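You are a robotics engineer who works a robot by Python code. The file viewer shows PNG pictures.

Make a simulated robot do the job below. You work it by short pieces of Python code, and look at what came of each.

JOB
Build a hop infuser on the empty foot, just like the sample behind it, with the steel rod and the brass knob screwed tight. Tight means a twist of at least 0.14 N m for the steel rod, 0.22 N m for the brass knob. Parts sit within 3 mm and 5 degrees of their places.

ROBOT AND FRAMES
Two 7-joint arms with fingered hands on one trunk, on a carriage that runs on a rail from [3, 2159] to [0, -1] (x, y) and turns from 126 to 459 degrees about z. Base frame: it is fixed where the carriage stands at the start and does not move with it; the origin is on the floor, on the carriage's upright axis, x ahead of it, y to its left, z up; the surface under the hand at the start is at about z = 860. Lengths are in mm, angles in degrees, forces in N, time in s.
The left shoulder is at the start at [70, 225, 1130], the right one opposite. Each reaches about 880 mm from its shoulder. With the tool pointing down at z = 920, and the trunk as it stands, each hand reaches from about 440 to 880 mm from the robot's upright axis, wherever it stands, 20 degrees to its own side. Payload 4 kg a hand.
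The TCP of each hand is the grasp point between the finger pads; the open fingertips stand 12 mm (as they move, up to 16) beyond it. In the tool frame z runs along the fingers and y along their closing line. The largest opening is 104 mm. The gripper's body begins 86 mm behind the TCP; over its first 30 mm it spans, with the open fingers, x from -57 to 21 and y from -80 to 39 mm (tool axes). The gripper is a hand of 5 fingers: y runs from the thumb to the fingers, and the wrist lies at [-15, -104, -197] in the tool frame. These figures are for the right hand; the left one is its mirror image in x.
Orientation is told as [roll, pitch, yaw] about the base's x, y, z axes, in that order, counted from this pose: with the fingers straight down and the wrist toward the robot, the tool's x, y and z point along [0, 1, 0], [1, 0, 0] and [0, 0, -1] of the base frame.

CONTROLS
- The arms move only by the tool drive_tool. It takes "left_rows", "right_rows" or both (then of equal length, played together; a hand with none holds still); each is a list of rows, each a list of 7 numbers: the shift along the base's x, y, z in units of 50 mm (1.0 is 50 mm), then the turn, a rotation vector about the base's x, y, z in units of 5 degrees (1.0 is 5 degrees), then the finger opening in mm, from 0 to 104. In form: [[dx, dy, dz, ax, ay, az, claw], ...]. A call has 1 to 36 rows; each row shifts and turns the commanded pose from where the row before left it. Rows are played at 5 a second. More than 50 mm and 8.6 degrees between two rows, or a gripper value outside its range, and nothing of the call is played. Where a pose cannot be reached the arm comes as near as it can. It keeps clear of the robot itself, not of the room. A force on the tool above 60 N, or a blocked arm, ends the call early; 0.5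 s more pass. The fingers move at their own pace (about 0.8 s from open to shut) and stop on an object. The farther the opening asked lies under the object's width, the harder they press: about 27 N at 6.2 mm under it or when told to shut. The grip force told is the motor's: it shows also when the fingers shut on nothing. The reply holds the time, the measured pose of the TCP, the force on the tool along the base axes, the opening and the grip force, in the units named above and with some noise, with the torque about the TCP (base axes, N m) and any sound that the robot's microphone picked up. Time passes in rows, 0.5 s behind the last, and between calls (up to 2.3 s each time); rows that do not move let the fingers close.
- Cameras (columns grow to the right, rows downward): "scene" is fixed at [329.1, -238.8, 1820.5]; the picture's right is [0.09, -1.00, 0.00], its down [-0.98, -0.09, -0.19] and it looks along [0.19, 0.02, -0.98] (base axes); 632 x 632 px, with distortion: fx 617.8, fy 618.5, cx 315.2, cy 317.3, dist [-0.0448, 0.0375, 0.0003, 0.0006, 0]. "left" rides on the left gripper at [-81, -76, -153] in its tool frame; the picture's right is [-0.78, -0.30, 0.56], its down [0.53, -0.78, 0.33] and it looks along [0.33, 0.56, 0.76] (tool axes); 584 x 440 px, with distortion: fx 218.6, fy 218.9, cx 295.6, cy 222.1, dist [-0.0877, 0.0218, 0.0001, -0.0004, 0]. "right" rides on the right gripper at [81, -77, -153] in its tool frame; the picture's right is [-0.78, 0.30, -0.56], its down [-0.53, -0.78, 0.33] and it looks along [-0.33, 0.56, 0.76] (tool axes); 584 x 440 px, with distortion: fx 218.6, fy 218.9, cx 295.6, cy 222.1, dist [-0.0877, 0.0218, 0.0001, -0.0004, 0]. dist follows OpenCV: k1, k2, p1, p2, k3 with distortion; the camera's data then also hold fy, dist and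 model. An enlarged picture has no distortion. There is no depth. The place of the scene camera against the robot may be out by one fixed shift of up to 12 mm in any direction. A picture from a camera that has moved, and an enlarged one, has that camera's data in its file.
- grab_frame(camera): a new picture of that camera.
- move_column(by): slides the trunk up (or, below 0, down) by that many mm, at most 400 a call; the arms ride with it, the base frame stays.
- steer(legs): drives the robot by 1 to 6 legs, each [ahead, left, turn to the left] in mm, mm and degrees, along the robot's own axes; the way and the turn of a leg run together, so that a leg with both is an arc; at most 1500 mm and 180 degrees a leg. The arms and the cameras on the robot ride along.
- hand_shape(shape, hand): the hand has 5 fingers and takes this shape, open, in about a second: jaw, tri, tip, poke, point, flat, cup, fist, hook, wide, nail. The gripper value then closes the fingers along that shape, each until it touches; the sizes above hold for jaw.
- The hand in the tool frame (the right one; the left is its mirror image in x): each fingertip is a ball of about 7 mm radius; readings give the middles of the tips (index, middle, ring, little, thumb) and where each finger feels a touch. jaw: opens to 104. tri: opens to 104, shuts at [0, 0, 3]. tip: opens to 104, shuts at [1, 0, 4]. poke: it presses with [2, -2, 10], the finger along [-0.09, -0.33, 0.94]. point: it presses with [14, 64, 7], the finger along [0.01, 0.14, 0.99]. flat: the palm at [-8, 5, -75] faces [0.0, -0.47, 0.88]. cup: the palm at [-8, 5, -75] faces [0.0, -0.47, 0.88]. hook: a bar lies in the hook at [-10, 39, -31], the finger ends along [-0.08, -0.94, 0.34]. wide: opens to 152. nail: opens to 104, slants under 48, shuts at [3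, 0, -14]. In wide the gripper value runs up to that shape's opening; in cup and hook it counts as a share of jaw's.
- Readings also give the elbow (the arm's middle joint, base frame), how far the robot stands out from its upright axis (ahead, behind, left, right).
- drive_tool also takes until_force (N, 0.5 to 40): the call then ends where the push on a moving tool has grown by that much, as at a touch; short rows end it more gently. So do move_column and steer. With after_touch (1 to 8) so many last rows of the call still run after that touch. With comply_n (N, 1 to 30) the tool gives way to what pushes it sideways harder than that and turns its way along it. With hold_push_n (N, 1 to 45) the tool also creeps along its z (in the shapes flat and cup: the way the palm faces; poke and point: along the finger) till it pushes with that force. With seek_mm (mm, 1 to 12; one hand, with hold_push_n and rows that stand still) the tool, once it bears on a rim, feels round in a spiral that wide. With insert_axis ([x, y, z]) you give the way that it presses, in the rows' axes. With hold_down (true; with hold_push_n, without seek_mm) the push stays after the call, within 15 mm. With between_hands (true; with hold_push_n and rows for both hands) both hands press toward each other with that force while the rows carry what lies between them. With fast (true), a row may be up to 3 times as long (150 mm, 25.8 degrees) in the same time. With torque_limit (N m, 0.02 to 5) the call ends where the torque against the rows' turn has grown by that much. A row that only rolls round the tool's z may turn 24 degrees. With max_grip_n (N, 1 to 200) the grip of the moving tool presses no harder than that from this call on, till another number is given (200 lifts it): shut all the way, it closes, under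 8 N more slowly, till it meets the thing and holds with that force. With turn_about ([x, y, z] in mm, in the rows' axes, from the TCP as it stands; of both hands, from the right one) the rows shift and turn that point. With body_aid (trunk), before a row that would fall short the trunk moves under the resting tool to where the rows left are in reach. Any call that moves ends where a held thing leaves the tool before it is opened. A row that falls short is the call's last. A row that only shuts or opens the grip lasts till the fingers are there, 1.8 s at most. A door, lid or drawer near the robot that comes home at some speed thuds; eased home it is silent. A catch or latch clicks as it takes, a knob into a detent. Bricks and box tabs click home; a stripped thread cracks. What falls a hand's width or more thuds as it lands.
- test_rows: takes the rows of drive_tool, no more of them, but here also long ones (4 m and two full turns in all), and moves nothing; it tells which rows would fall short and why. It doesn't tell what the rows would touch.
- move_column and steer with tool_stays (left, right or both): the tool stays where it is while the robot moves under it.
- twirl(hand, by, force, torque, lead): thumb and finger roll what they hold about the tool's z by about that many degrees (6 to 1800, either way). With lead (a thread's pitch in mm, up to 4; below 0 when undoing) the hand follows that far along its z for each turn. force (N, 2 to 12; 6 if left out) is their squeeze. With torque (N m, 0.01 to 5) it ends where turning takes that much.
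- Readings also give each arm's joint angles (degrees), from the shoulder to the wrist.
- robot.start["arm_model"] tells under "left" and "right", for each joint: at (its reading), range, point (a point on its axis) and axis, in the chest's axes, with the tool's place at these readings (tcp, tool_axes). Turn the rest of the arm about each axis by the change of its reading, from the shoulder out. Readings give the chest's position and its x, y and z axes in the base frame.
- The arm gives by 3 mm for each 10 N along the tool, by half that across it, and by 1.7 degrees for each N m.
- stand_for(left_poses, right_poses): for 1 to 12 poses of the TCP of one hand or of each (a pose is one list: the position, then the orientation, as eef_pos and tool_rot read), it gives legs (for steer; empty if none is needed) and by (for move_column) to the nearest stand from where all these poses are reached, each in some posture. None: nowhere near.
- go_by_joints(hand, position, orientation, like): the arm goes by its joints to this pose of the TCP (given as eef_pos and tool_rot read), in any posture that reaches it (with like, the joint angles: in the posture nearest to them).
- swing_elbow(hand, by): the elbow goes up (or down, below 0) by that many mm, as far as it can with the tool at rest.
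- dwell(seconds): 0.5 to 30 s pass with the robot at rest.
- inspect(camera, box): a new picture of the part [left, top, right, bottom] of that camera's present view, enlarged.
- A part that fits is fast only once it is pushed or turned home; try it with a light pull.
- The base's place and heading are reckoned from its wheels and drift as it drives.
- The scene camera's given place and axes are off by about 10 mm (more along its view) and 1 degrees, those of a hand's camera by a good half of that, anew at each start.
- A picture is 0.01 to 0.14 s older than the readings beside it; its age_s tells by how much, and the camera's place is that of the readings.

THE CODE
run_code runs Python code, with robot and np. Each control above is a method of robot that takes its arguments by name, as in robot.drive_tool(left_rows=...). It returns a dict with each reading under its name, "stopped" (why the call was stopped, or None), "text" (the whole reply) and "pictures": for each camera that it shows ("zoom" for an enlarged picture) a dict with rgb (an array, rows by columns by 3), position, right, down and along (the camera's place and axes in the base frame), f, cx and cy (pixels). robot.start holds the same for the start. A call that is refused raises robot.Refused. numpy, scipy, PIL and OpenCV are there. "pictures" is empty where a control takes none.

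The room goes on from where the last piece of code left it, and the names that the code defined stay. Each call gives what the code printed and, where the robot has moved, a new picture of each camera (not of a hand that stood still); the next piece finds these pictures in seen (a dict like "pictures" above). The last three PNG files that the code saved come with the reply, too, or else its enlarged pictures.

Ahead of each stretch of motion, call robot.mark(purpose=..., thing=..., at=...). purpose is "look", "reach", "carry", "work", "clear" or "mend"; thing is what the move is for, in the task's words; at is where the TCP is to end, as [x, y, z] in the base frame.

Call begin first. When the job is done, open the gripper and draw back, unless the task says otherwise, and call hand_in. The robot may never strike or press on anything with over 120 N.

Request:
begin()

```text
The code runs in /workdir/runs/start0.
time: 0.0
left_eef_pos: [628.1, 78.1, 1113.9]
left_tool_rot: [0.0, 0.1, 0.0]
left_contact_force: [-0.2, 0.4, 0.6]
left_ft_torque: [-0.02, 0.02, -0.03]
left_grip_width: 103.8
left_finger_force: 0.1
left_shape: jaw
left_fingertips: [[-6.0, 58.0, 2.9], [10.8, 59.6, 4.4], [28.0, 60.2, -0.3], [43.2, 56.6, -18.0], [0.1, -59.3, 1.6]]
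left_joint angles: [76.8, 8.7, -34.3, 87.2, 30.3, -115.2, 37.4]
left_elbow: [403.2, 265.3, 1070.1]
right_eef_pos: [413.5, -447.6, 1207.9]
right_tool_rot: [0.0, 0.0, 0.0]
right_contact_force: [0.5, 0.0, 0.1]
right_ft_torque: [0.01, -0.01, 0.04]
right_grip_width: 103.7
right_finger_force: 0.0
right_shape: jaw
right_fingertips: [[5.5, 58.0, 2.8], [-10.6, 59.4, 4.6], [-28.1, 59.3, 0.0], [-43.0, 57.4, -19.0], [0.1, -59.0, 1.9]]
right_joint angles: [25.2, 114.9, 5.7, 105.0, 112.2, -77.4, 16.4]
right_elbow: [27.5, -533.0, 1271.3]
trunk travel left (down, up): [-625.0, 315.0]
robot x, y, heading: [-5.5, -0.6, -0.0]
stands out: [704.0, 228.0, 2380.0, 606.0]
chest position: [0.1, 0.2, 1129.8]
chest axes: [[1.0, 0.0, 0.0], [0.0, 1.0, 0.0], [0.0, 0.0, 1.0]]
at 0 s; pictures: scene, right, left
```

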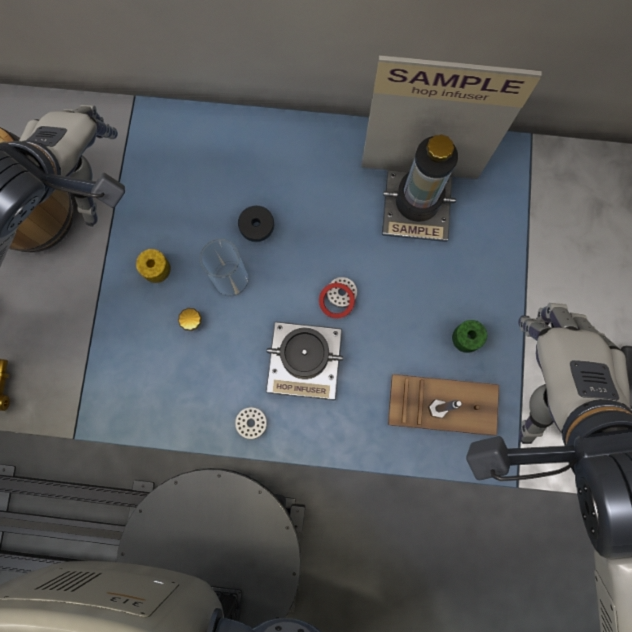

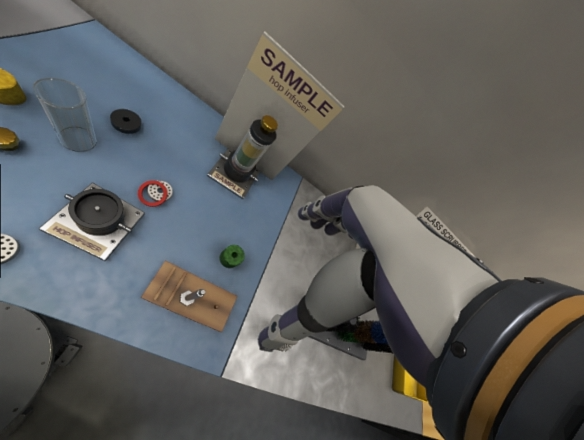

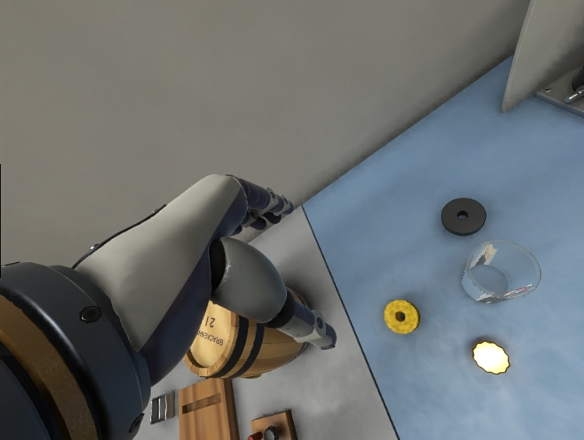

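```python
import numpy as np, cv2
from PIL import Image
print(robot.start.keys())
for k,v in robot.start['pictures'].items():
    print(k,{a:(b if a!='rgb' else b.shape) for a,b in v.items()})
print(robot.start['arm_model'])
r=robot.inspect(camera='scene',box=[370,125,480,245]); print(r['text']); Z1=r['pictures']['zoom']
print({a:(b if a!='rgb' else b.shape) for a,b in Z1.items()})
r=robot.inspect(camera='right',box=[195,105,295,205]); Z2=r['pictures']['zoom']
r=robot.inspect(camera='scene',box=[255,265,375,405]); Z3=r['pictures']['zoom']
```

```text
dict_keys(['stopped', 'text', 'time', 'left_eef_pos', 'left_tool_rot', 'left_contact_force', 'left_ft_torque', 'left_grip_width', 'left_finger_force', 'left_shape', 'left_fingertips', 'left_joint angles', 'left_elbow', 'right_eef_pos', 'right_tool_rot', 'right_contact_force', 'right_ft_torque', 'right_grip_width', 'right_finger_force', 'right_shape', 'right_fingertips', 'right_joint angles', 'right_elbow', 'trunk travel left (down, up)', 'robot x, y, heading', 'stands out', 'chest position', 'chest axes', 'pictures', 'arm_model'])
scene {'position': array([ 329.1, -238.8, 1820.5]), 'right': array([ 0.0904, -0.9959,  0.    ]), 'down': array([-0.9768, -0.0886, -0.1947]), 'along': array([ 0.1939,  0.0176, -0.9809]), 'f': 617.8, 'cx': 315.2, 'cy': 317.3, 'fy': 618.5, 'dist': array([-0.0448,  0.0375,  0.0003,  0.0006,  0.    ]), 'model': 'radial', 'age_s': 0.098, 'rgb': (632, 632, 3)}
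right {'position': array([ 335.6, -366.5, 1359.8]), 'right': array([ 0.2968, -0.7762,  0.5562]), 'down': array([-0.777 , -0.535 , -0.3319]), 'along': array([ 0.5551, -0.3336, -0.7619]), 'f': 218.6, 'cx': 295.6, 'cy': 222.1, 'fy': 218.9, 'dist': array([-0.0877,  0.0218,  0.0001, -0.0004,  0.    ]), 'model': 'radial', 'age_s': 0.095, 'rgb': (440, 584, 3)}
left {'position': array([ 552.2,   -2.8, 1266.4]), 'right': array([-0.2951, -0.7763, -0.5571]), 'down': array([-0.7768,  0.5344, -0.3332]), 'along': array([ 0.5563,  0.3344, -0.7607]), 'f': 218.6, 'cx': 295.6, 'cy': 222.1, 'fy': 218.9, 'dist': array([-0.0877,  0.0218,  0.0001, -0.0004,  0.    ]), 'model': 'radial', 'age_s': 0.087, 'rgb': (440, 584, 3)}
{'left': {'at': [76.77, 8.67, -34.35, 87.18, 30.28, -115.17, 37.4], 'range': [[-66.0, 170.0], [-23.0, 147.0], [-147.0, 147.0], [2.0, 144.0], [-164.0, 164.0], [-115.0, 115.0], [-172.0, 172.0]], 'point': [[70.0, 155.0, 0.0], [70.0, 225.0, 0.0], [168.1, 240.4, -23.1], [402.6, 265.1, -61.2], [454.2, 212.3, 12.6], [523.5, 92.7, 180.6], [556.6, 92.8, 136.7]], 'axis': [[0.0, -1.0, 0.0], [0.2288, 0.0, 0.9735], [-0.9624, -0.1507, 0.2262], [-0.008, -0.8162, -0.5777], [-0.3186, 0.5497, -0.7722], [-0.4847, -0.7946, -0.3656], [-0.6017, -0.0004, 0.7987]], 'slides': [False, False, False, False, False, False, False], 'tcp': [628.0, 77.8, -16.6], 'tool_axes': [[-0.0004, 1.0, 0.0002], [1.0, 0.0004, -0.0001], [-0.0001, 0.0002, -1.0]]}, 'right': {'at': [25.22, 114.93, 5.68, 105.02, 112.19, -77.39, 16.39], 'range': [[-66.0, 170.0], [-23.0, 147.0], [-147.0, 147.0], [2.0, 144.0], [-164.0, 164.0], [-115.0, 115.0], [-172.0, 172.0]], 'point': [[70.0, -155.0, 0.0], [70.0, -225.0, 0.0], [51.7, -317.5, 38.9], [26.1, -532.5, 139.7], [117.2, -521.6, 189.6], [308.4, -461.7, 274.3], [341.5, -461.7, 230.3]],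 'axis': [[0.0, -1.0, 0.0], [-0.9047, 0.0, -0.4261], [-0.1796, -0.9068, 0.3813], [-0.4741, 0.4194, 0.7742], [0.8791, 0.2753, 0.3892], [0.2253, -0.9594, 0.1698], [0.6018, 0.0, -0.7986]], 'slides': [False, False, False, False, False, False, False], 'tcp': [412.9, -446.7, 77.0], 'tool_axes': [[0.0001, 1.0, 0.0], [1.0, -0.0001, 0.0], [0.0, 0.0, -1.0]]}}
5.22 times; it has an f, cx and cy of its own
{'position': array([ 329.1, -238.8, 1820.5]), 'right': array([ 0.0904, -0.9959,  0.    ]), 'down': array([-0.9768, -0.0886, -0.1947]), 'along': array([ 0.1939,  0.0176, -0.9809]), 'f': 3225.2, 'cx': -260.2, 'cy': 1009.4, 'age_s': 0.098, 'rgb': (632, 632, 3)}
at 0 s; pictures: 002_zoom.png, 003_zoom.png, 004_zoom.png
```

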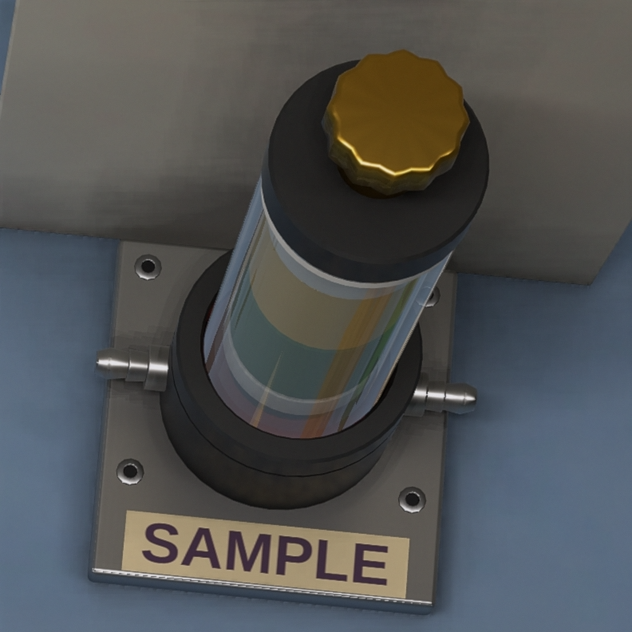

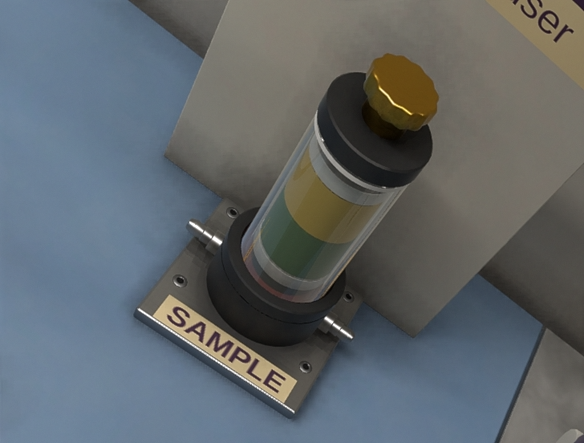

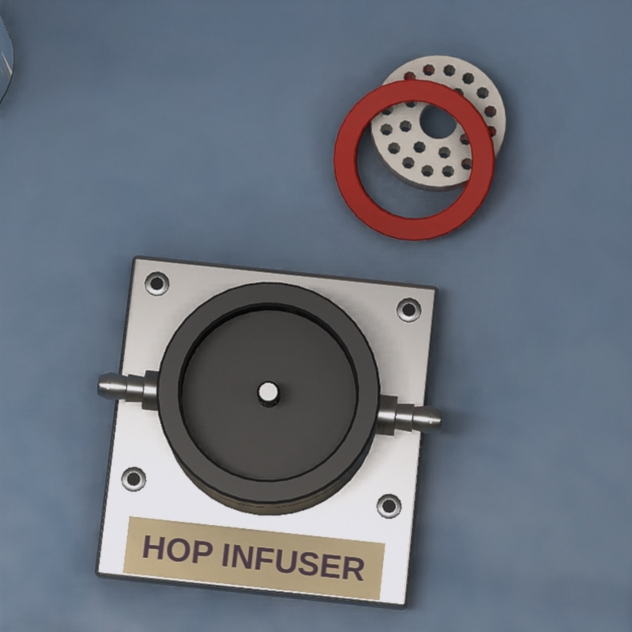

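```python
r=robot.inspect(camera='scene',box=[385,310,505,440]); Z4=r['pictures']['zoom']
r=robot.inspect(camera='right',box=[135,240,255,340]); Z5=r['pictures']['zoom']
r=robot.inspect(camera='scene',box=[130,195,290,345]); Z6=r['pictures']['zoom']
```

```text
at 0 s; pictures: 005_zoom.png, 006_zoom.png, 007_zoom.png
```

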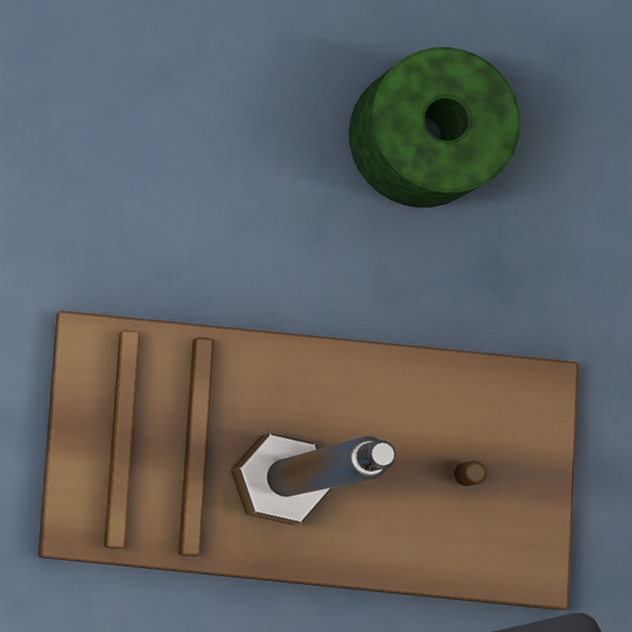

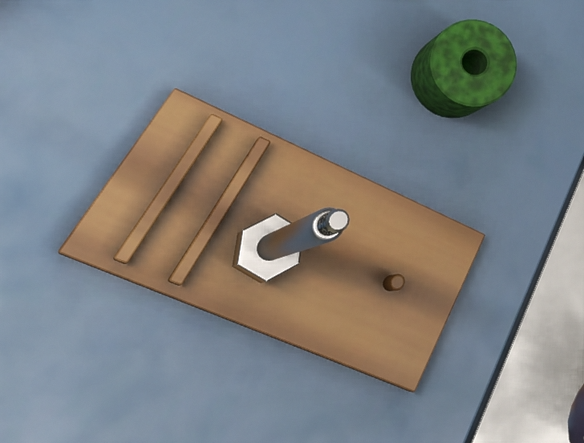

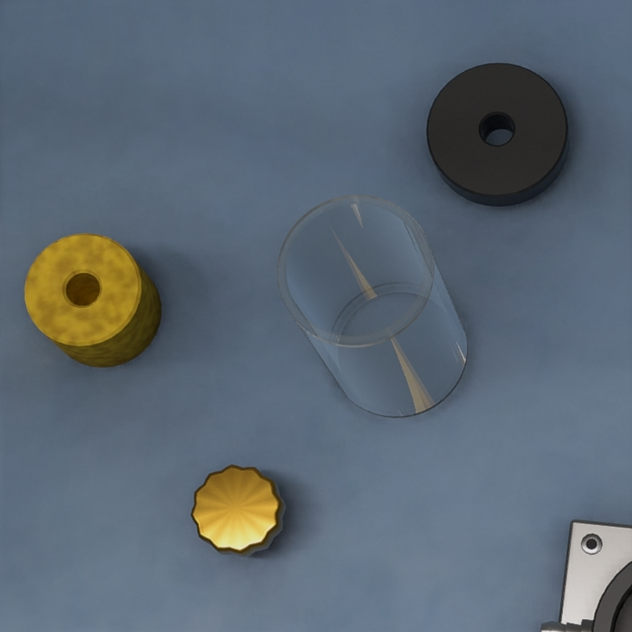

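```python
r=robot.inspect(camera='right',box=[215,122,285,182]); Z7=r['pictures']['zoom']
r=robot.inspect(camera='right',box=[30,165,190,275]); Z8=r['pictures']['zoom']
r=robot.inspect(camera='left',box=[370,185,570,385]); Z9=r['pictures']['zoom']
```

```text
at 0 s; pictures: 008_zoom.png, 009_zoom.png, 010_zoom.png
```

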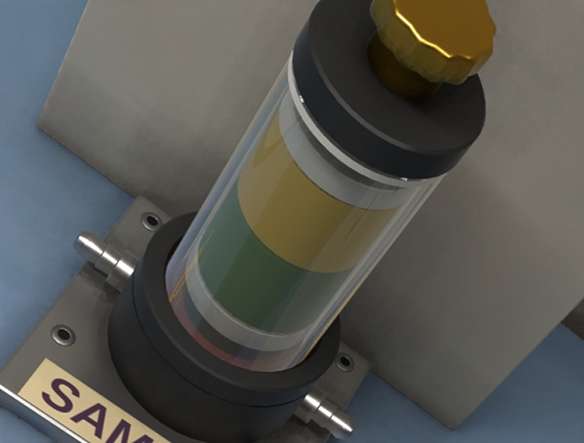

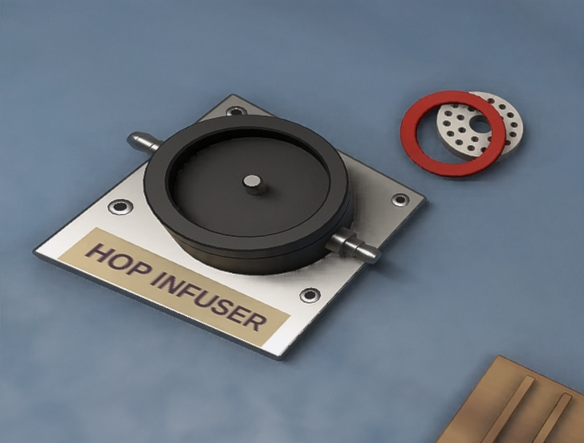

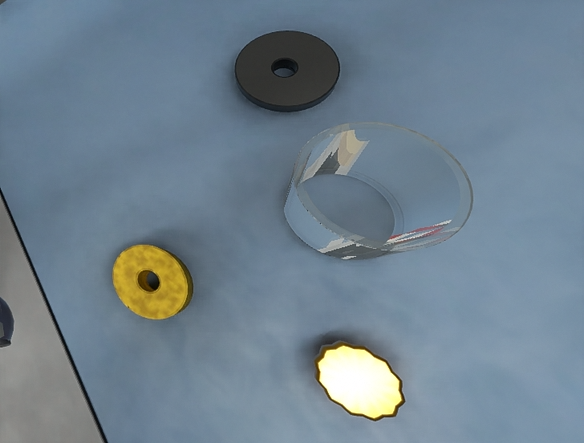

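```python
from scipy.spatial.transform import Rotation as Rot
from scipy.optimize import least_squares
def ray(P,u,v):
    f=P['f']; fy=P.get('fy',f)
    x=(u-P['cx'])/f; y=(v-P['cy'])/fy
    if 'dist' in P and P['dist'] is not None:
        K=np.array([[f,0,P['cx']],[0,fy,P['cy']],[0,0,1.]])
        p=cv2.undistortPoints(np.array([[[u,v]]],float),K,np.array(P['dist'],float))[0,0]; x,y=p
    d=np.array(P['along'])+x*np.array(P['right'])+y*np.array(P['down'])
    return np.array(P['position'],float), d/np.linalg.norm(d)
def onz(P,u,v,z):
    o,d=ray(P,u,v); return o+d*(z-o[2])/d[2]
def proj(P,X):
    X=np.atleast_2d(np.array(X,float))-P['position']
    x=X@P['right']/(X@P['along']); y=X@P['down']/(X@P['along'])
    if 'dist' in P and P['dist'] is not None:
        k1,k2,p1,p2,k3=P['dist']; r2=x*x+y*y; s=1+k1*r2+k2*r2*r2+k3*r2**3
        x,y=x*s+2*p1*x*y+p2*(r2+2*x*x), y*s+p1*(r2+2*y*y)+2*p2*x*y
    return np.c_[P['f']*x+P['cx'],P.get('fy',P['f'])*y+P['cy']]
def tri(*obs):
    A=np.zeros((3,3));b=np.zeros(3);R=[]
    for P,u,v in obs:
        o,d=ray(P,u,v); M=np.eye(3)-np.outer(d,d); A+=M; b+=M@o; R.append((o,M))
    X=np.linalg.solve(A,b)
    return X.round(1),[round(float(np.linalg.norm(M@(X-o))),1) for o,M in R]
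print('stud',tri((Z3,268,391),(Z8,252,181)))
print('plate corners',tri((Z3,97,574),(Z8,33,251)),tri((Z3,405,606),(Z8,281,358)),tri((Z3,437,288),(Z8,426,197)),tri((Z3,135,257),(Z8,233,94)))
print('rod top',tri((Z4,382,454),(Z5,337,219)))
print('green top',tri((Z4,446,119),(Z5,474,62)))
print('board',tri((Z4,58,311),(Z5,176,89)),tri((Z4,578,363),(Z5,485,236)),tri((Z4,567,608),(Z5,415,391)),tri((Z4,40,556),(Z5,59,252)))
print('yellow',tri((Z6,82,289),(Z9,149,280)))
print('lid',tri((Z6,497,128),(Z9,285,67)))
print('knob',tri((Z6,236,509),(Z9,360,381)))
print('glass top',tri((Z6,356,270),(Z9,384,186)))
print('sample knob',tri((Z1,397,113),(Z2,403,86)))
print('sample corners',tri((Z1,90,570),(Z2,135,312)),tri((Z1,434,603),(Z2,295,412)))
print('sieve',tri((Z3,438,121),(Z8,481,124)))
r=robot.inspect(camera='scene',box=[378,130,478,230]); Z10=r['pictures']['zoom']
r=robot.inspect(camera='right',box=[200,110,297,183]); Z11=r['pictures']['zoom']
im=Image.fromarray(Z11['rgb']); print(im.size,Z11['f'])
im.resize((im.width*2,im.height*2),Image.LANCZOS).save('a.png')
im=Image.fromarray(Z10['rgb']).crop((100,130,520,560)); im.resize((im.width*2,im.height*2),Image.LANCZOS).save('b.png')
```

```text
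stud (array([ 450.9, -210. ,  916.6]), [4.1, 4.1])
plate corners (array([ 388.6, -158.4,  879.4]), [4.6, 4.6]) (array([ 388.9, -262.4,  871.3]), [3.6, 3.6]) (array([ 498.6, -262.8,  874.2]), [3.6, 3.6]) (array([ 498.4, -158.4,  876.3]), [4.6, 4.6])
rod top (array([ 392.1, -422.2, 1001.4]), [1.0, 1.0])
green top (array([ 507.9, -462.5,  889.2]), [1.1, 1.1])
board (array([ 437.8, -347.9,  859.3]), [2.5, 2.5]) (array([ 440.6, -522.3,  839.7]), [0.4, 0.4]) (array([ 360. , -520.6,  845.2]), [1.9, 1.9]) (array([ 358.7, -347.6,  866.8]), [3.1, 3.1])
yellow (array([576.9,  53.3, 873.9]), [6.3, 6.3])
lid (array([ 671.3, -109.3,  853.3]), [0.3, 0.3])
knob (array([491.5, -22.8, 879.5]), [5.5, 5.5])
glass top (array([570.2, -77.1, 963.2]), [2.9, 2.9])
sample knob (array([ 722. , -366.1, 1065.2]), [3.7, 3.7])
sample corners (array([ 663.7, -314. ,  865.4]), [3.9, 3.9]) (array([ 661.5, -419.9,  872.8]), [2.8, 2.8])
sieve (array([ 557.7, -257.9,  874.2]), [3.6, 3.6])
(584, 443) 1253.5
at 0 s; pictures: a.png, b.png
```

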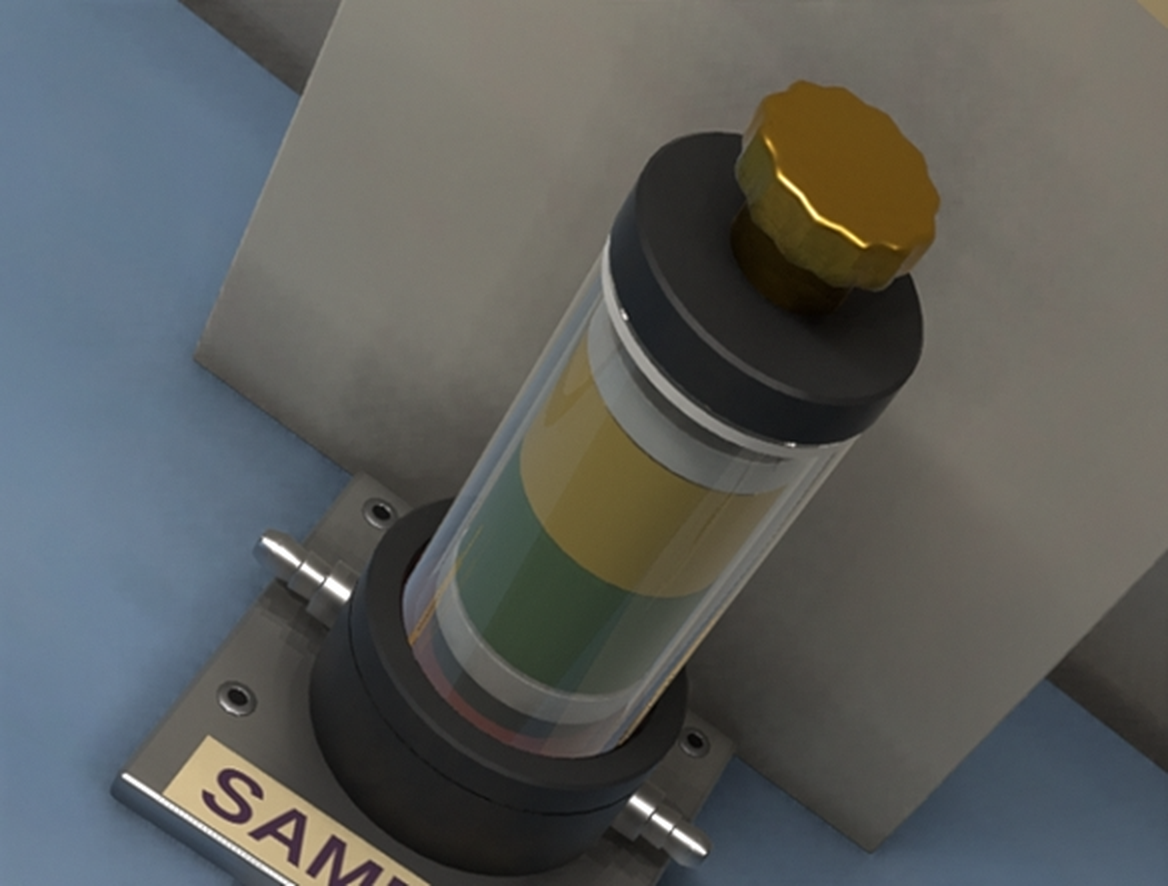

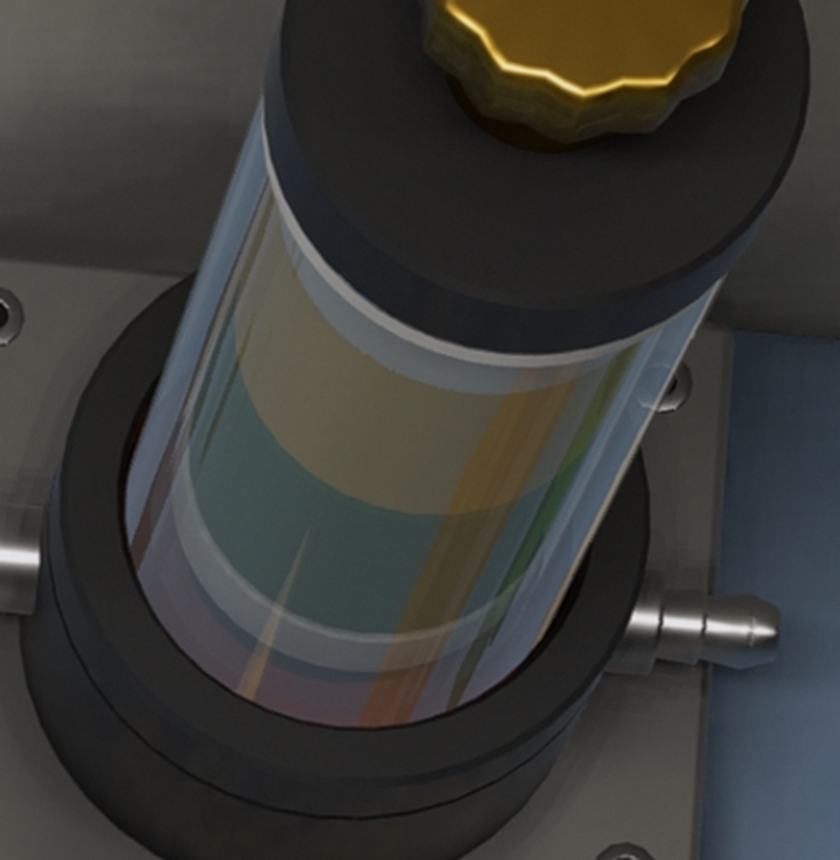

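```python
def zs(cam,cx,cy,w=100):
    h=w if cam=='scene' else w*440/584
    r=robot.inspect(camera=cam,box=[int(cx-w/2),int(cy-h/2),int(cx+w/2),int(cy+h/2)]); return r['pictures']['zoom']
def crop(P,box,s=2):
    im=Image.fromarray(P['rgb']).crop(box); return im.resize((im.width*s,im.height*s),Image.LANCZOS)
S={}
S['sieveA']=zs('scene',251,423); S['gask']=zs('scene',338,298); S['lid']=zs('scene',256,224); S['knob']=zs('scene',190,319)
S['yellow']=zs('scene',153,266); S['glass']=zs('scene',226,268); S['foot']=zs('scene',305,358); S['rod']=zs('scene',446,405); S['green']=zs('scene',470,336)
W=Image.new('RGB',(1200,1200))
for i,k in enumerate(['sieveA','gask','lid','knob']):
    W.paste(crop(S[k],(166,166,466,466)),((i%2)*600,(i//2)*600))
W.save('a.png')
Rr={}
Rr['gask']=zs('right',155,192,96); Rr['foot']=zs('right',93,215,110); Rr['rod']=zs('right',193,296,96); Rr['lid']=zs('right',126,121,96); Rr['glass']=zs('right',66,114,110); Rr['green']=zs('right',232,257,96); Rr['knob']=zs('right',48,115,96);Rr['sieveA']=zs('right',48,245,96)
W=Image.new('RGB',(1168,886))
for i,k in enumerate(['gask','lid','glass','knob']):
    W.paste(Image.fromarray(Rr[k]['rgb']),((i%2)*584,(i//2)*443))
W.save('b.png')
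W=Image.new('RGB',(1200,600))
W.paste(crop(S['rod'],(166,166,466,466)),(0,0)); W.paste(crop(Rr['rod'],(142,70,442,370)),(600,0)); W.save('c.png')
```

```text
at 0 s; pictures: a.png, b.png, c.png
```

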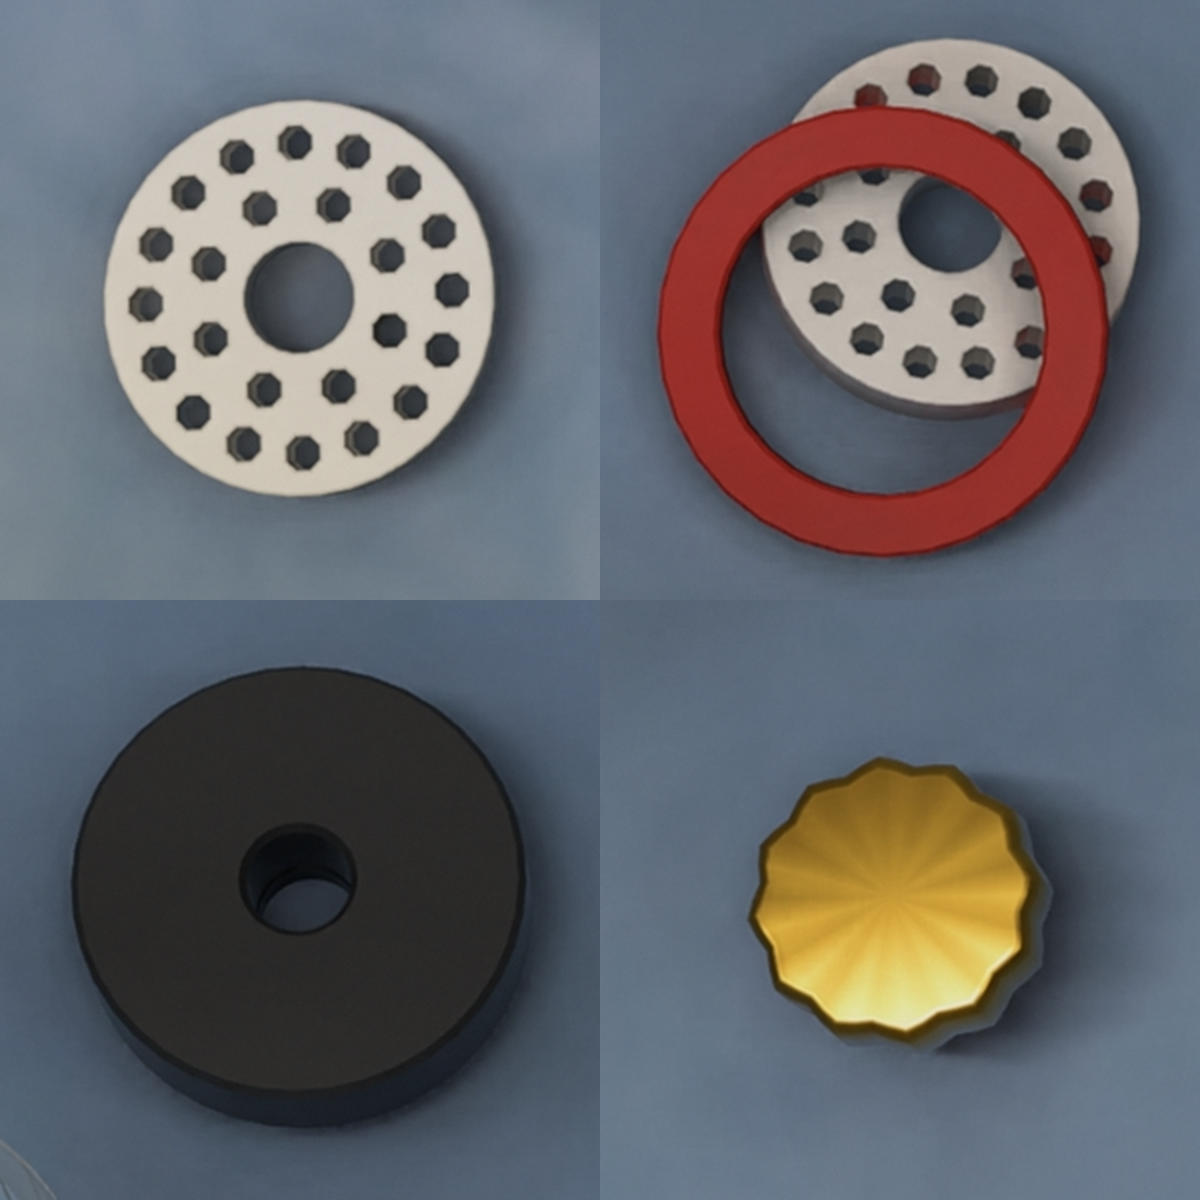

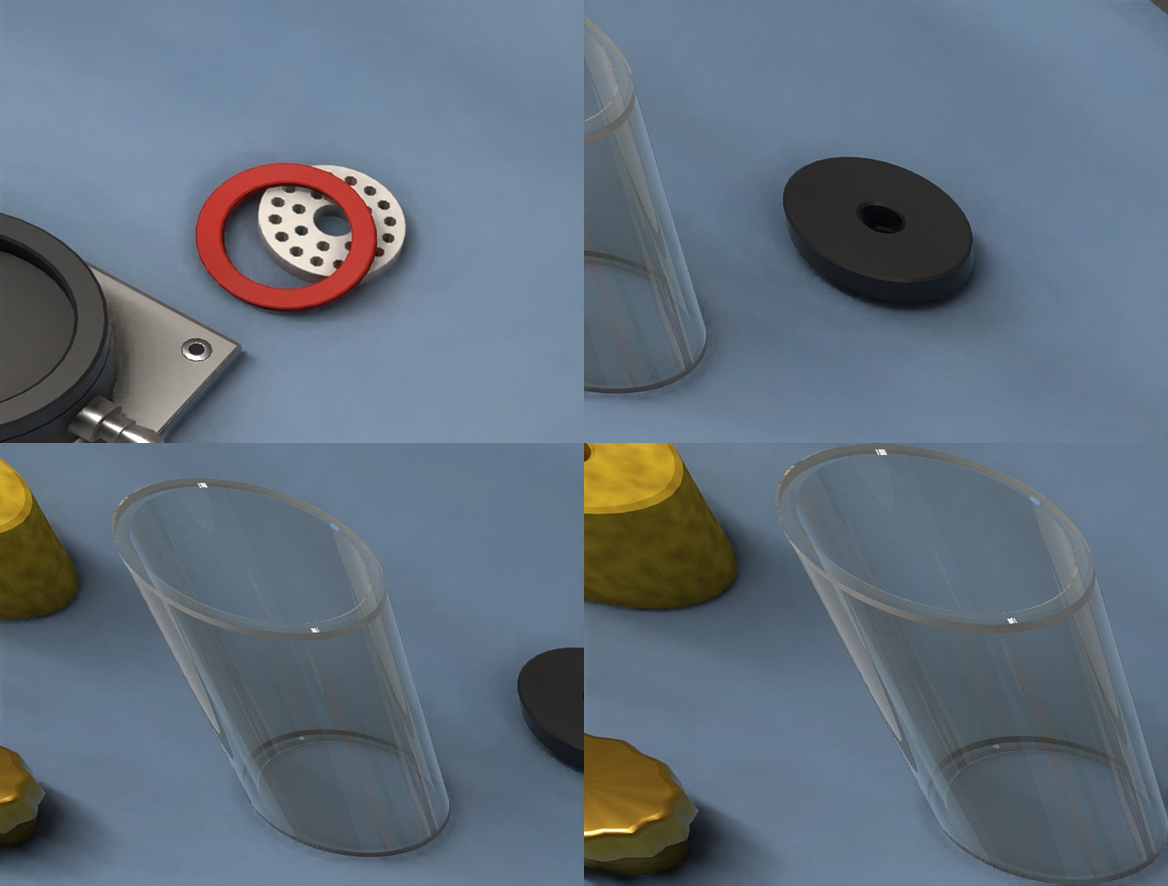

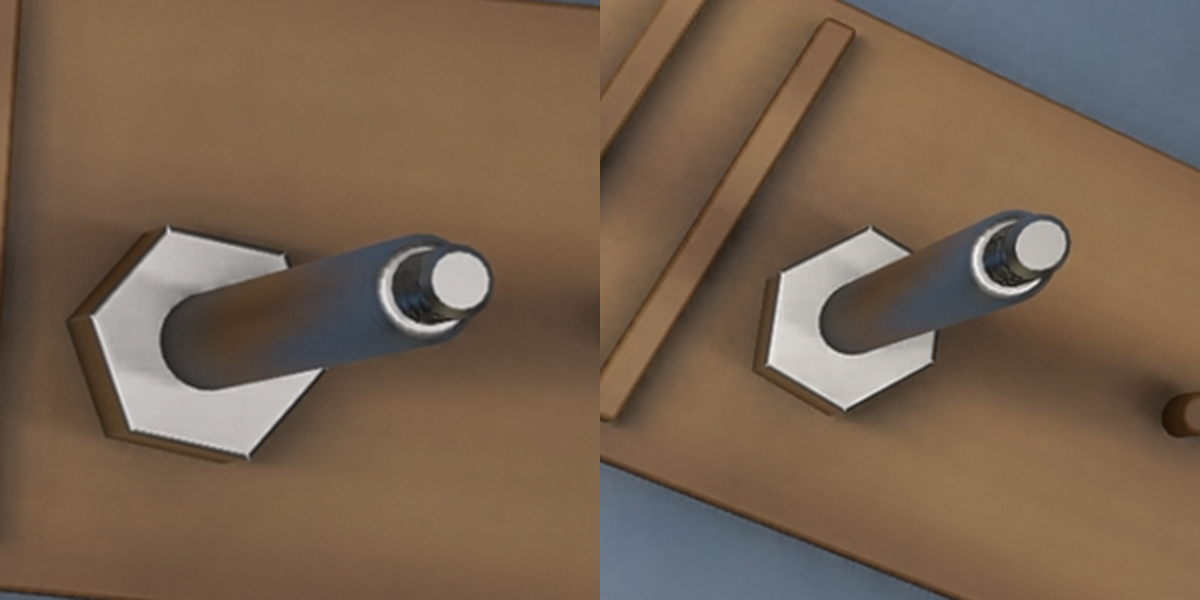

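```python
for k in ['gask','foot','rod','lid']: print(Rr[k]['position'],Rr[k]['along'],Rr[k]['right'])
from PIL import ImageDraw
def zat(cam,u,v,w=None):
    Wd,H=(632,632) if cam=='scene' else (584,440)
    w=w or (104 if cam=='scene' else 96); h=w*H/Wd
    l=int(np.clip(u-w/2,0,Wd-w)); t=int(np.clip(v-h/2,0,H-h))
    return robot.inspect(camera=cam,box=[l,t,int(l+w),int(t+h)])['pictures']['zoom']
ST=robot.start['pictures']
def toz(P,Z,u,v):
    o,d=ray(P,u,v); return proj(Z,o+500*d)[0]
def sheet(items,name,half=40,s=3,cols=5):
    n=len(items); rows=(n+cols-1)//cols; w=2*half*s
    W=Image.new('RGB',(cols*w,rows*w)); d=ImageDraw.Draw(W)
    for i,(lab,Z,u,v) in enumerate(items):
        M=np.array([[s,0,w/2-s*u],[0,s,w/2-s*v]],float)
        c=cv2.warpAffine(Z['rgb'],M,(w,w),flags=cv2.INTER_CUBIC)
        x0,y0=(i%cols)*w,(i//cols)*w
        W.paste(Image.fromarray(c),(x0,y0))
        for a,b in [(-14,-5),(5,14)]:
            d.line([x0+w/2+a,y0+w/2,x0+w/2+b,y0+w/2],fill=(255,0,255)); d.line([x0+w/2,y0+w/2+a,x0+w/2,y0+w/2+b],fill=(255,0,255))
        d.text((x0+3,y0+3),f'{i} {lab}',fill=(0,255,0)); d.rectangle([x0,y0,x0+w-1,y0+w-1],outline=(0,0,0))
    W.save(name)
raw=[('matFL','scene',134,95),('matFR','scene',533,133),('matNR','scene',519,488),('matNL','scene',73,439),('signL','scene',380,56),('signR','scene',542,71),
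('matFL','right',93,20),('matFR','right',303,176),('matNR','right',222,377),('signL','right',265,32),('signR','right',345,106),('matFL','left',302,206),('signB','left',503,112),('signB','scene',361,165),('signB','right',214,144)]
items=[]
for n,c,u,v in raw:
    Z=zat(c,u,v); p=toz(ST[c],Z,u,v); items.append([n+' '+c,Z,p[0],p[1]])
sheet(items,'a.png')
```

```text
[ 335.6 -366.5 1359.8] [ 0.5551 -0.3336 -0.7619] [ 0.2968 -0.7762  0.5562]
[ 335.6 -366.5 1359.8] [ 0.5551 -0.3336 -0.7619] [ 0.2968 -0.7762  0.5562]
[ 335.6 -366.5 1359.8] [ 0.5551 -0.3336 -0.7619] [ 0.2968 -0.7762  0.5562]
[ 335.6 -366.5 1359.8] [ 0.5551 -0.3336 -0.7619] [ 0.2968 -0.7762  0.5562]
at 0 s; pictures: a.png
```

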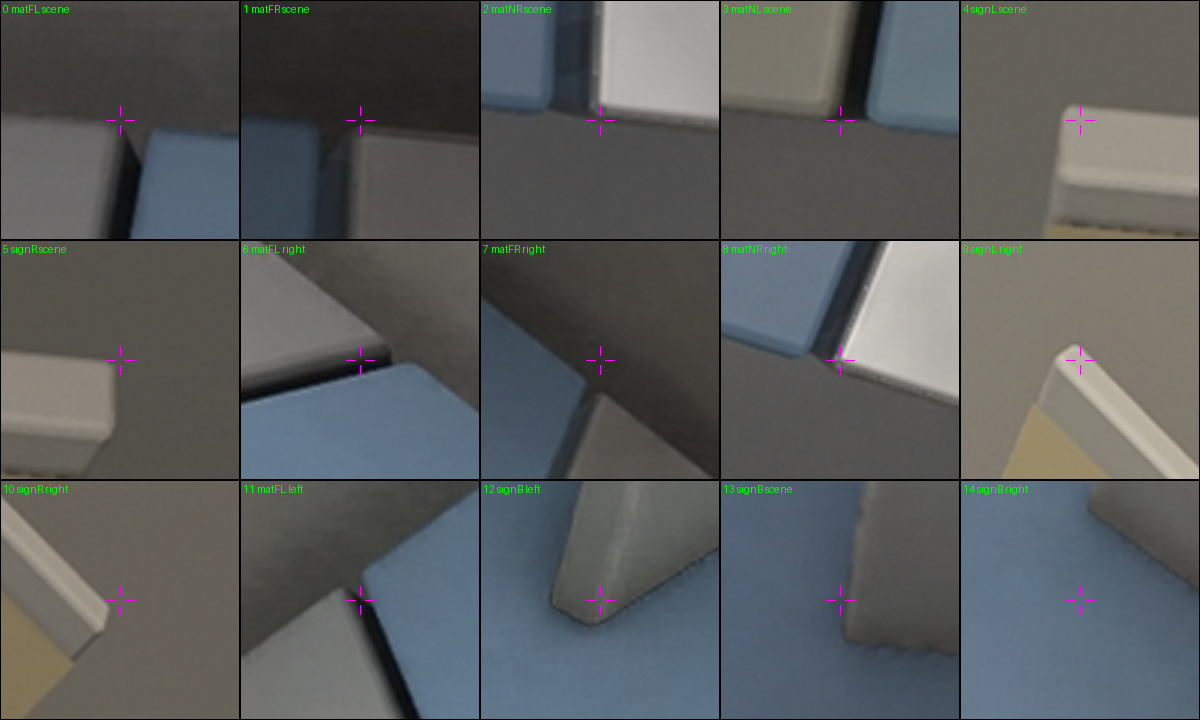

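```python
off=[(31,8),(-40,1),(-47,-7),(24,4),(-15,-16),(-4,0),(51,1),(-13,21),(-34,0),(-4,-17),(-10,7),(1,-28),(-3,26),(3,42),(7,-90)]
OBS=[] # cam, poseid, pic, name, u, v, sigma(px of this pic)
for (n,c,_,_),it,o in zip(raw,items,off):
    OBS.append((c,0,it[1],n,it[2]+o[0]/3,it[3]+o[1]/3,1.5))
cand=[('scNL','scene',Z3,133,479),('scNR','scene',Z3,389,506),('scFR','scene',Z3,409,310),('scFL','scene',Z3,157,283),('stud','scene',Z3,268,391),
('scNL','right',Z8,120,207),('scNR','right',Z8,310,295),('scFR','right',Z8,400,200),('scFL','right',Z8,236,112),('stud','right',Z8,252,181),
('smNL','scene',Z1,130,471),('smNR','scene',Z1,412,499),('smFL','scene',Z1,148,267),('smknob','scene',Z1,397,113),('rodtop','scene',Z4,382,454),
('smNL','right',Z2,180,281),('smNR','right',Z2,305,367),('smFL','right',Z2,232,212),('smknob','right',Z2,403,86),('rodtop','right',Z5,337,219),
('green','scene',Z4,446,119),('green','right',Z5,474,62),('yellow','scene',Z6,82,289),('yellow','left',Z9,149,280),('lid','scene',Z6,497,128),('lid','left',Z9,285,67),('lid','right',Rr['lid'],296,216),('knob','scene',Z6,236,509),('knob','left',Z9,360,381),('peg','scene',Z4,474,471),('peg','right',Z5,396,281),
('hexA','scene',S['rod'],166+168/2,166+227/2),('hexA','right',Rr['rod'],142+179/2,70+273/2),('hexB','scene',S['rod'],166+249/2,166+458/2),('hexB','right',Rr['rod'],142+246/2,70+410/2)]
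sheet([(n+' '+c,Z,u,v) for n,c,Z,u,v in cand],'a.png',half=20,s=5,cols=7)
```

```text
at 0 s; pictures: a.png
```

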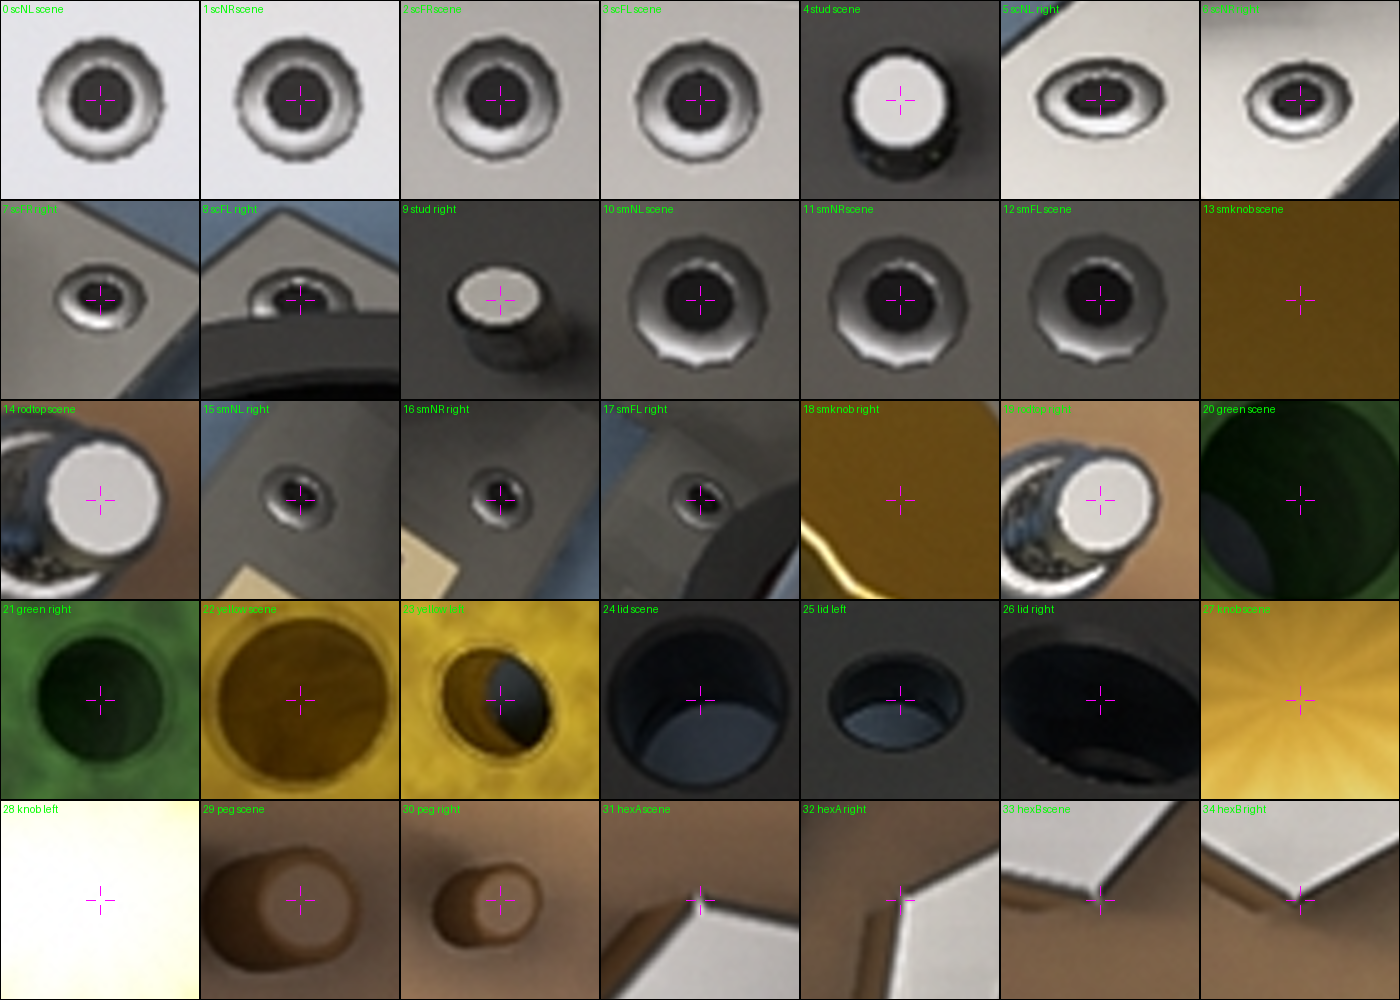

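```python
fix={3:(-2,1),4:(0,2),6:(-2,-2),7:(0,-3),9:(-2,-5),10:(-2,0),11:(0,-1),12:(-1,-4),14:(4,-1),15:(-2,-4),16:(0,-2),17:(0,-1),19:(5,3),22:(2,0),23:(-4,2),24:(0,3),25:(-4,2),29:(7,2),30:(6,0),2:(-2,-2),0:(1,-1),1:(-2,-1),5:(-1,-3)}
for i,(n,c,Z,u,v) in enumerate(cand):
    if i==32: u,v=142+271/2,70+227/2
    o=fix.get(i,(0,0)); sg=2.0 if n in('smknob','knob') else 0.7
    if i==26: sg=2
    OBS.append((c,0,Z,n,u+o[0]/5,v+o[1]/5,sg))
CAL={'scene':np.zeros(6),'right':np.zeros(6),'left':np.zeros(6)}
def corr(P,c,cal=None,extra=None):
    e=(cal or CAL)[c]
    Rm=np.c_[P['right'],P['down'],P['along']]
    U,_,Vt=np.linalg.svd(Rm); Rm=U@Vt
    R2=Rm@Rot.from_rotvec(np.radians(e[3:])).as_matrix()
    pos=np.array(P['position'])+Rm@e[:3]
    if extra is not None:
        pos=pos+extra[:3]; R2=Rot.from_rotvec(np.radians(extra[3:])).as_matrix()@R2
    Q=dict(P); Q['position']=pos; Q['right'],Q['down'],Q['along']=R2.T
    return Q
PTS={}
ZGROUP=[['matFL','matFR','matNR','matNL','signB'],['scNL','scNR','scFR','scFL','smNL','smNR','smFL'],['signL','signR'],['hexA','hexB']]
ZPRI={'matFL':(860,3)}
XPRI={}
EXTRA={}
def BA(verbose=True,sp=0.5,sr=0.08):
    global CAL,PTS,EXTRA
    names=sorted(set(o[3] for o in OBS)); poses=sorted(set((o[0],o[1]) for o in OBS if o[0]!='scene'))
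    x0=[CAL['scene'],CAL['right'],CAL['left']]+[np.zeros(6) for p in poses]
    for n in names:
        if n in PTS: x0.append(PTS[n]); continue
        ob=[(corr(o[2],o[0]),o[4],o[5]) for o in OBS if o[3]==n]
        x0.append(tri(*ob)[0] if len(ob)>1 else onz(*ob[0],860))
    x0=np.concatenate(x0); k0=18+6*len(poses)
    def un(x):
        return {'scene':x[:6],'right':x[6:12],'left':x[12:18]},{p:x[18+6*i:24+6*i] for i,p in enumerate(poses)},{n:x[k0+3*i:k0+3+3*i] for i,n in enumerate(names)}
    def res(x):
        cal,ex,pt=un(x); r=[]; cache={}
        for c,pid,Z,n,u,v,sg in OBS:
            if id(Z) not in cache: cache[id(Z)]=corr(Z,c,cal,ex.get((c,pid)))
            r+=list((proj(cache[id(Z)],pt[n])[0]-[u,v])/sg)
        r+=list(cal['scene']/[8,8,12,.7,.7,.7])+list(cal['right']/[4,4,6,.45,.45,.45])+list(cal['left']/[4,4,6,.45,.45,.45])
        for p in poses: r+=list(ex[p]/[sp,sp,sp,sr,sr,sr])
        for g in ZGROUP:
            g=[n for n in g if n in pt]; m=np.mean([pt[n][2] for n in g]); r+=[(pt[n][2]-m)/0.4 for n in g]
        for n,(z,s) in ZPRI.items(): r.append((pt[n][2]-z)/s)
        for n,(xy,s) in XPRI.items(): r+=list((pt[n][:2]-xy)/s)
        return np.array(r)
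    s=least_squares(res,x0,loss='soft_l1',f_scale=2.0,x_scale=1.0)
    CAL,EXTRA,PTS=un(s.x)
    cov=np.linalg.pinv(s.jac.T@s.jac); sd=np.sqrt(np.diag(cov))
    if verbose:
        for i,c in enumerate(CAL): print(c,CAL[c].round(2),'+-',sd[6*i:6*i+6].round(2))
        for i,n in enumerate(names): print(n,PTS[n].round(1),'+-',sd[k0+3*i:k0+3+3*i].round(1))
        r=res(s.x)[:2*len(OBS)].reshape(-1,2)
        print('rms',np.sqrt((r**2).mean()),[(o[0],o[1],o[3],q.round(1)) for o,q in zip(OBS,r) if np.abs(q).max()>2.5])
        print({k:v.round(2).tolist() for k,v in EXTRA.items()})
np.set_printoptions(suppress=True,linewidth=160)
BA()
```

```text
scene [ -2.49  -1.68 -17.37  -0.1   -0.34  -0.73] +- [3.53 4.37 6.67 0.28 0.17 0.3 ]
right [-0.15 -1.57 -0.61  0.2   0.12  0.41] +- [3.31 3.09 3.73 0.24 0.19 0.26]
left [ 3.48  0.9   2.42 -0.05 -0.14  0.21] +- [3.76 3.27 3.15 0.35 0.29 0.28]
green [ 509.2 -458.3  895.6] +- [4.1 3.7 4. ]
hexA [ 405.3 -411.9  880.2] +- [3.9 3.5 4.5]
hexB [ 378.4 -423.6  880.2] +- [3.9 3.6 4.5]
knob [489.5 -17.7 888.2] +- [3.9 3.6 4.4]
lid [ 661.5 -100.6  880.4] +- [4.3 3.5 3.1]
matFL [879.3 140.8 860.4] +- [5.9 5.1 2.8]
matFR [ 878.1 -549.4  860.4] +- [5.8 4.8 2.9]
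matNL [285.8 141.8 860.4] +- [4.3 4.7 2.9]
matNR [ 284.9 -548.5  860.4] +- [4.4 4.2 2.9]
peg [ 400.1 -477.4  880.2] +- [4.1 4.1 8. ]
rodtop [ 391.6 -417.1 1019.5] +- [3.7 3.5 5.1]
scFL [ 493.3 -159.1  870.9] +- [3.8 3.3 3.1]
scFR [ 493.  -248.3  870.9] +- [3.8 3.2 3.1]
scNL [ 423.8 -159.   870.9] +- [3.7 3.3 3.1]
scNR [ 423.7 -248.1  870.9] +- [3.7 3.2 3.1]
signB [ 783.8 -264.2  860.5] +- [4.9 3.7 2.9]
signL [ 788.7 -264.2 1167.7] +- [4.4 3.5 2.8]
signR [ 788.3 -461.8 1167.7] +- [4.6 4.  2.8]
smFL [ 770.5 -318.1  870.9] +- [5.  3.7 3.1]
smNL [ 701.1 -318.   870.9] +- [4.6 3.5 3.1]
smNR [ 700.9 -407.2  870.8] +- [4.6 3.7 3.1]
smknob [ 731.6 -362.7 1062.2] +- [4.4 3.6 3.3]
stud [ 453.5 -203.7  912.1] +- [3.6 3.2 3.2]
yellow [571.4  55.3 895.7] +- [4.1 4.  5. ]
rms 0.2290027055874711 []
{('left', 0): [-0.02, -0.03, -0.04, 0.01, 0.0, -0.0], ('right', 0): [0.02, 0.02, 0.01, 0.01, -0.01, -0.01]}
at 0 s; pictures: none, as the robot has not moved
```

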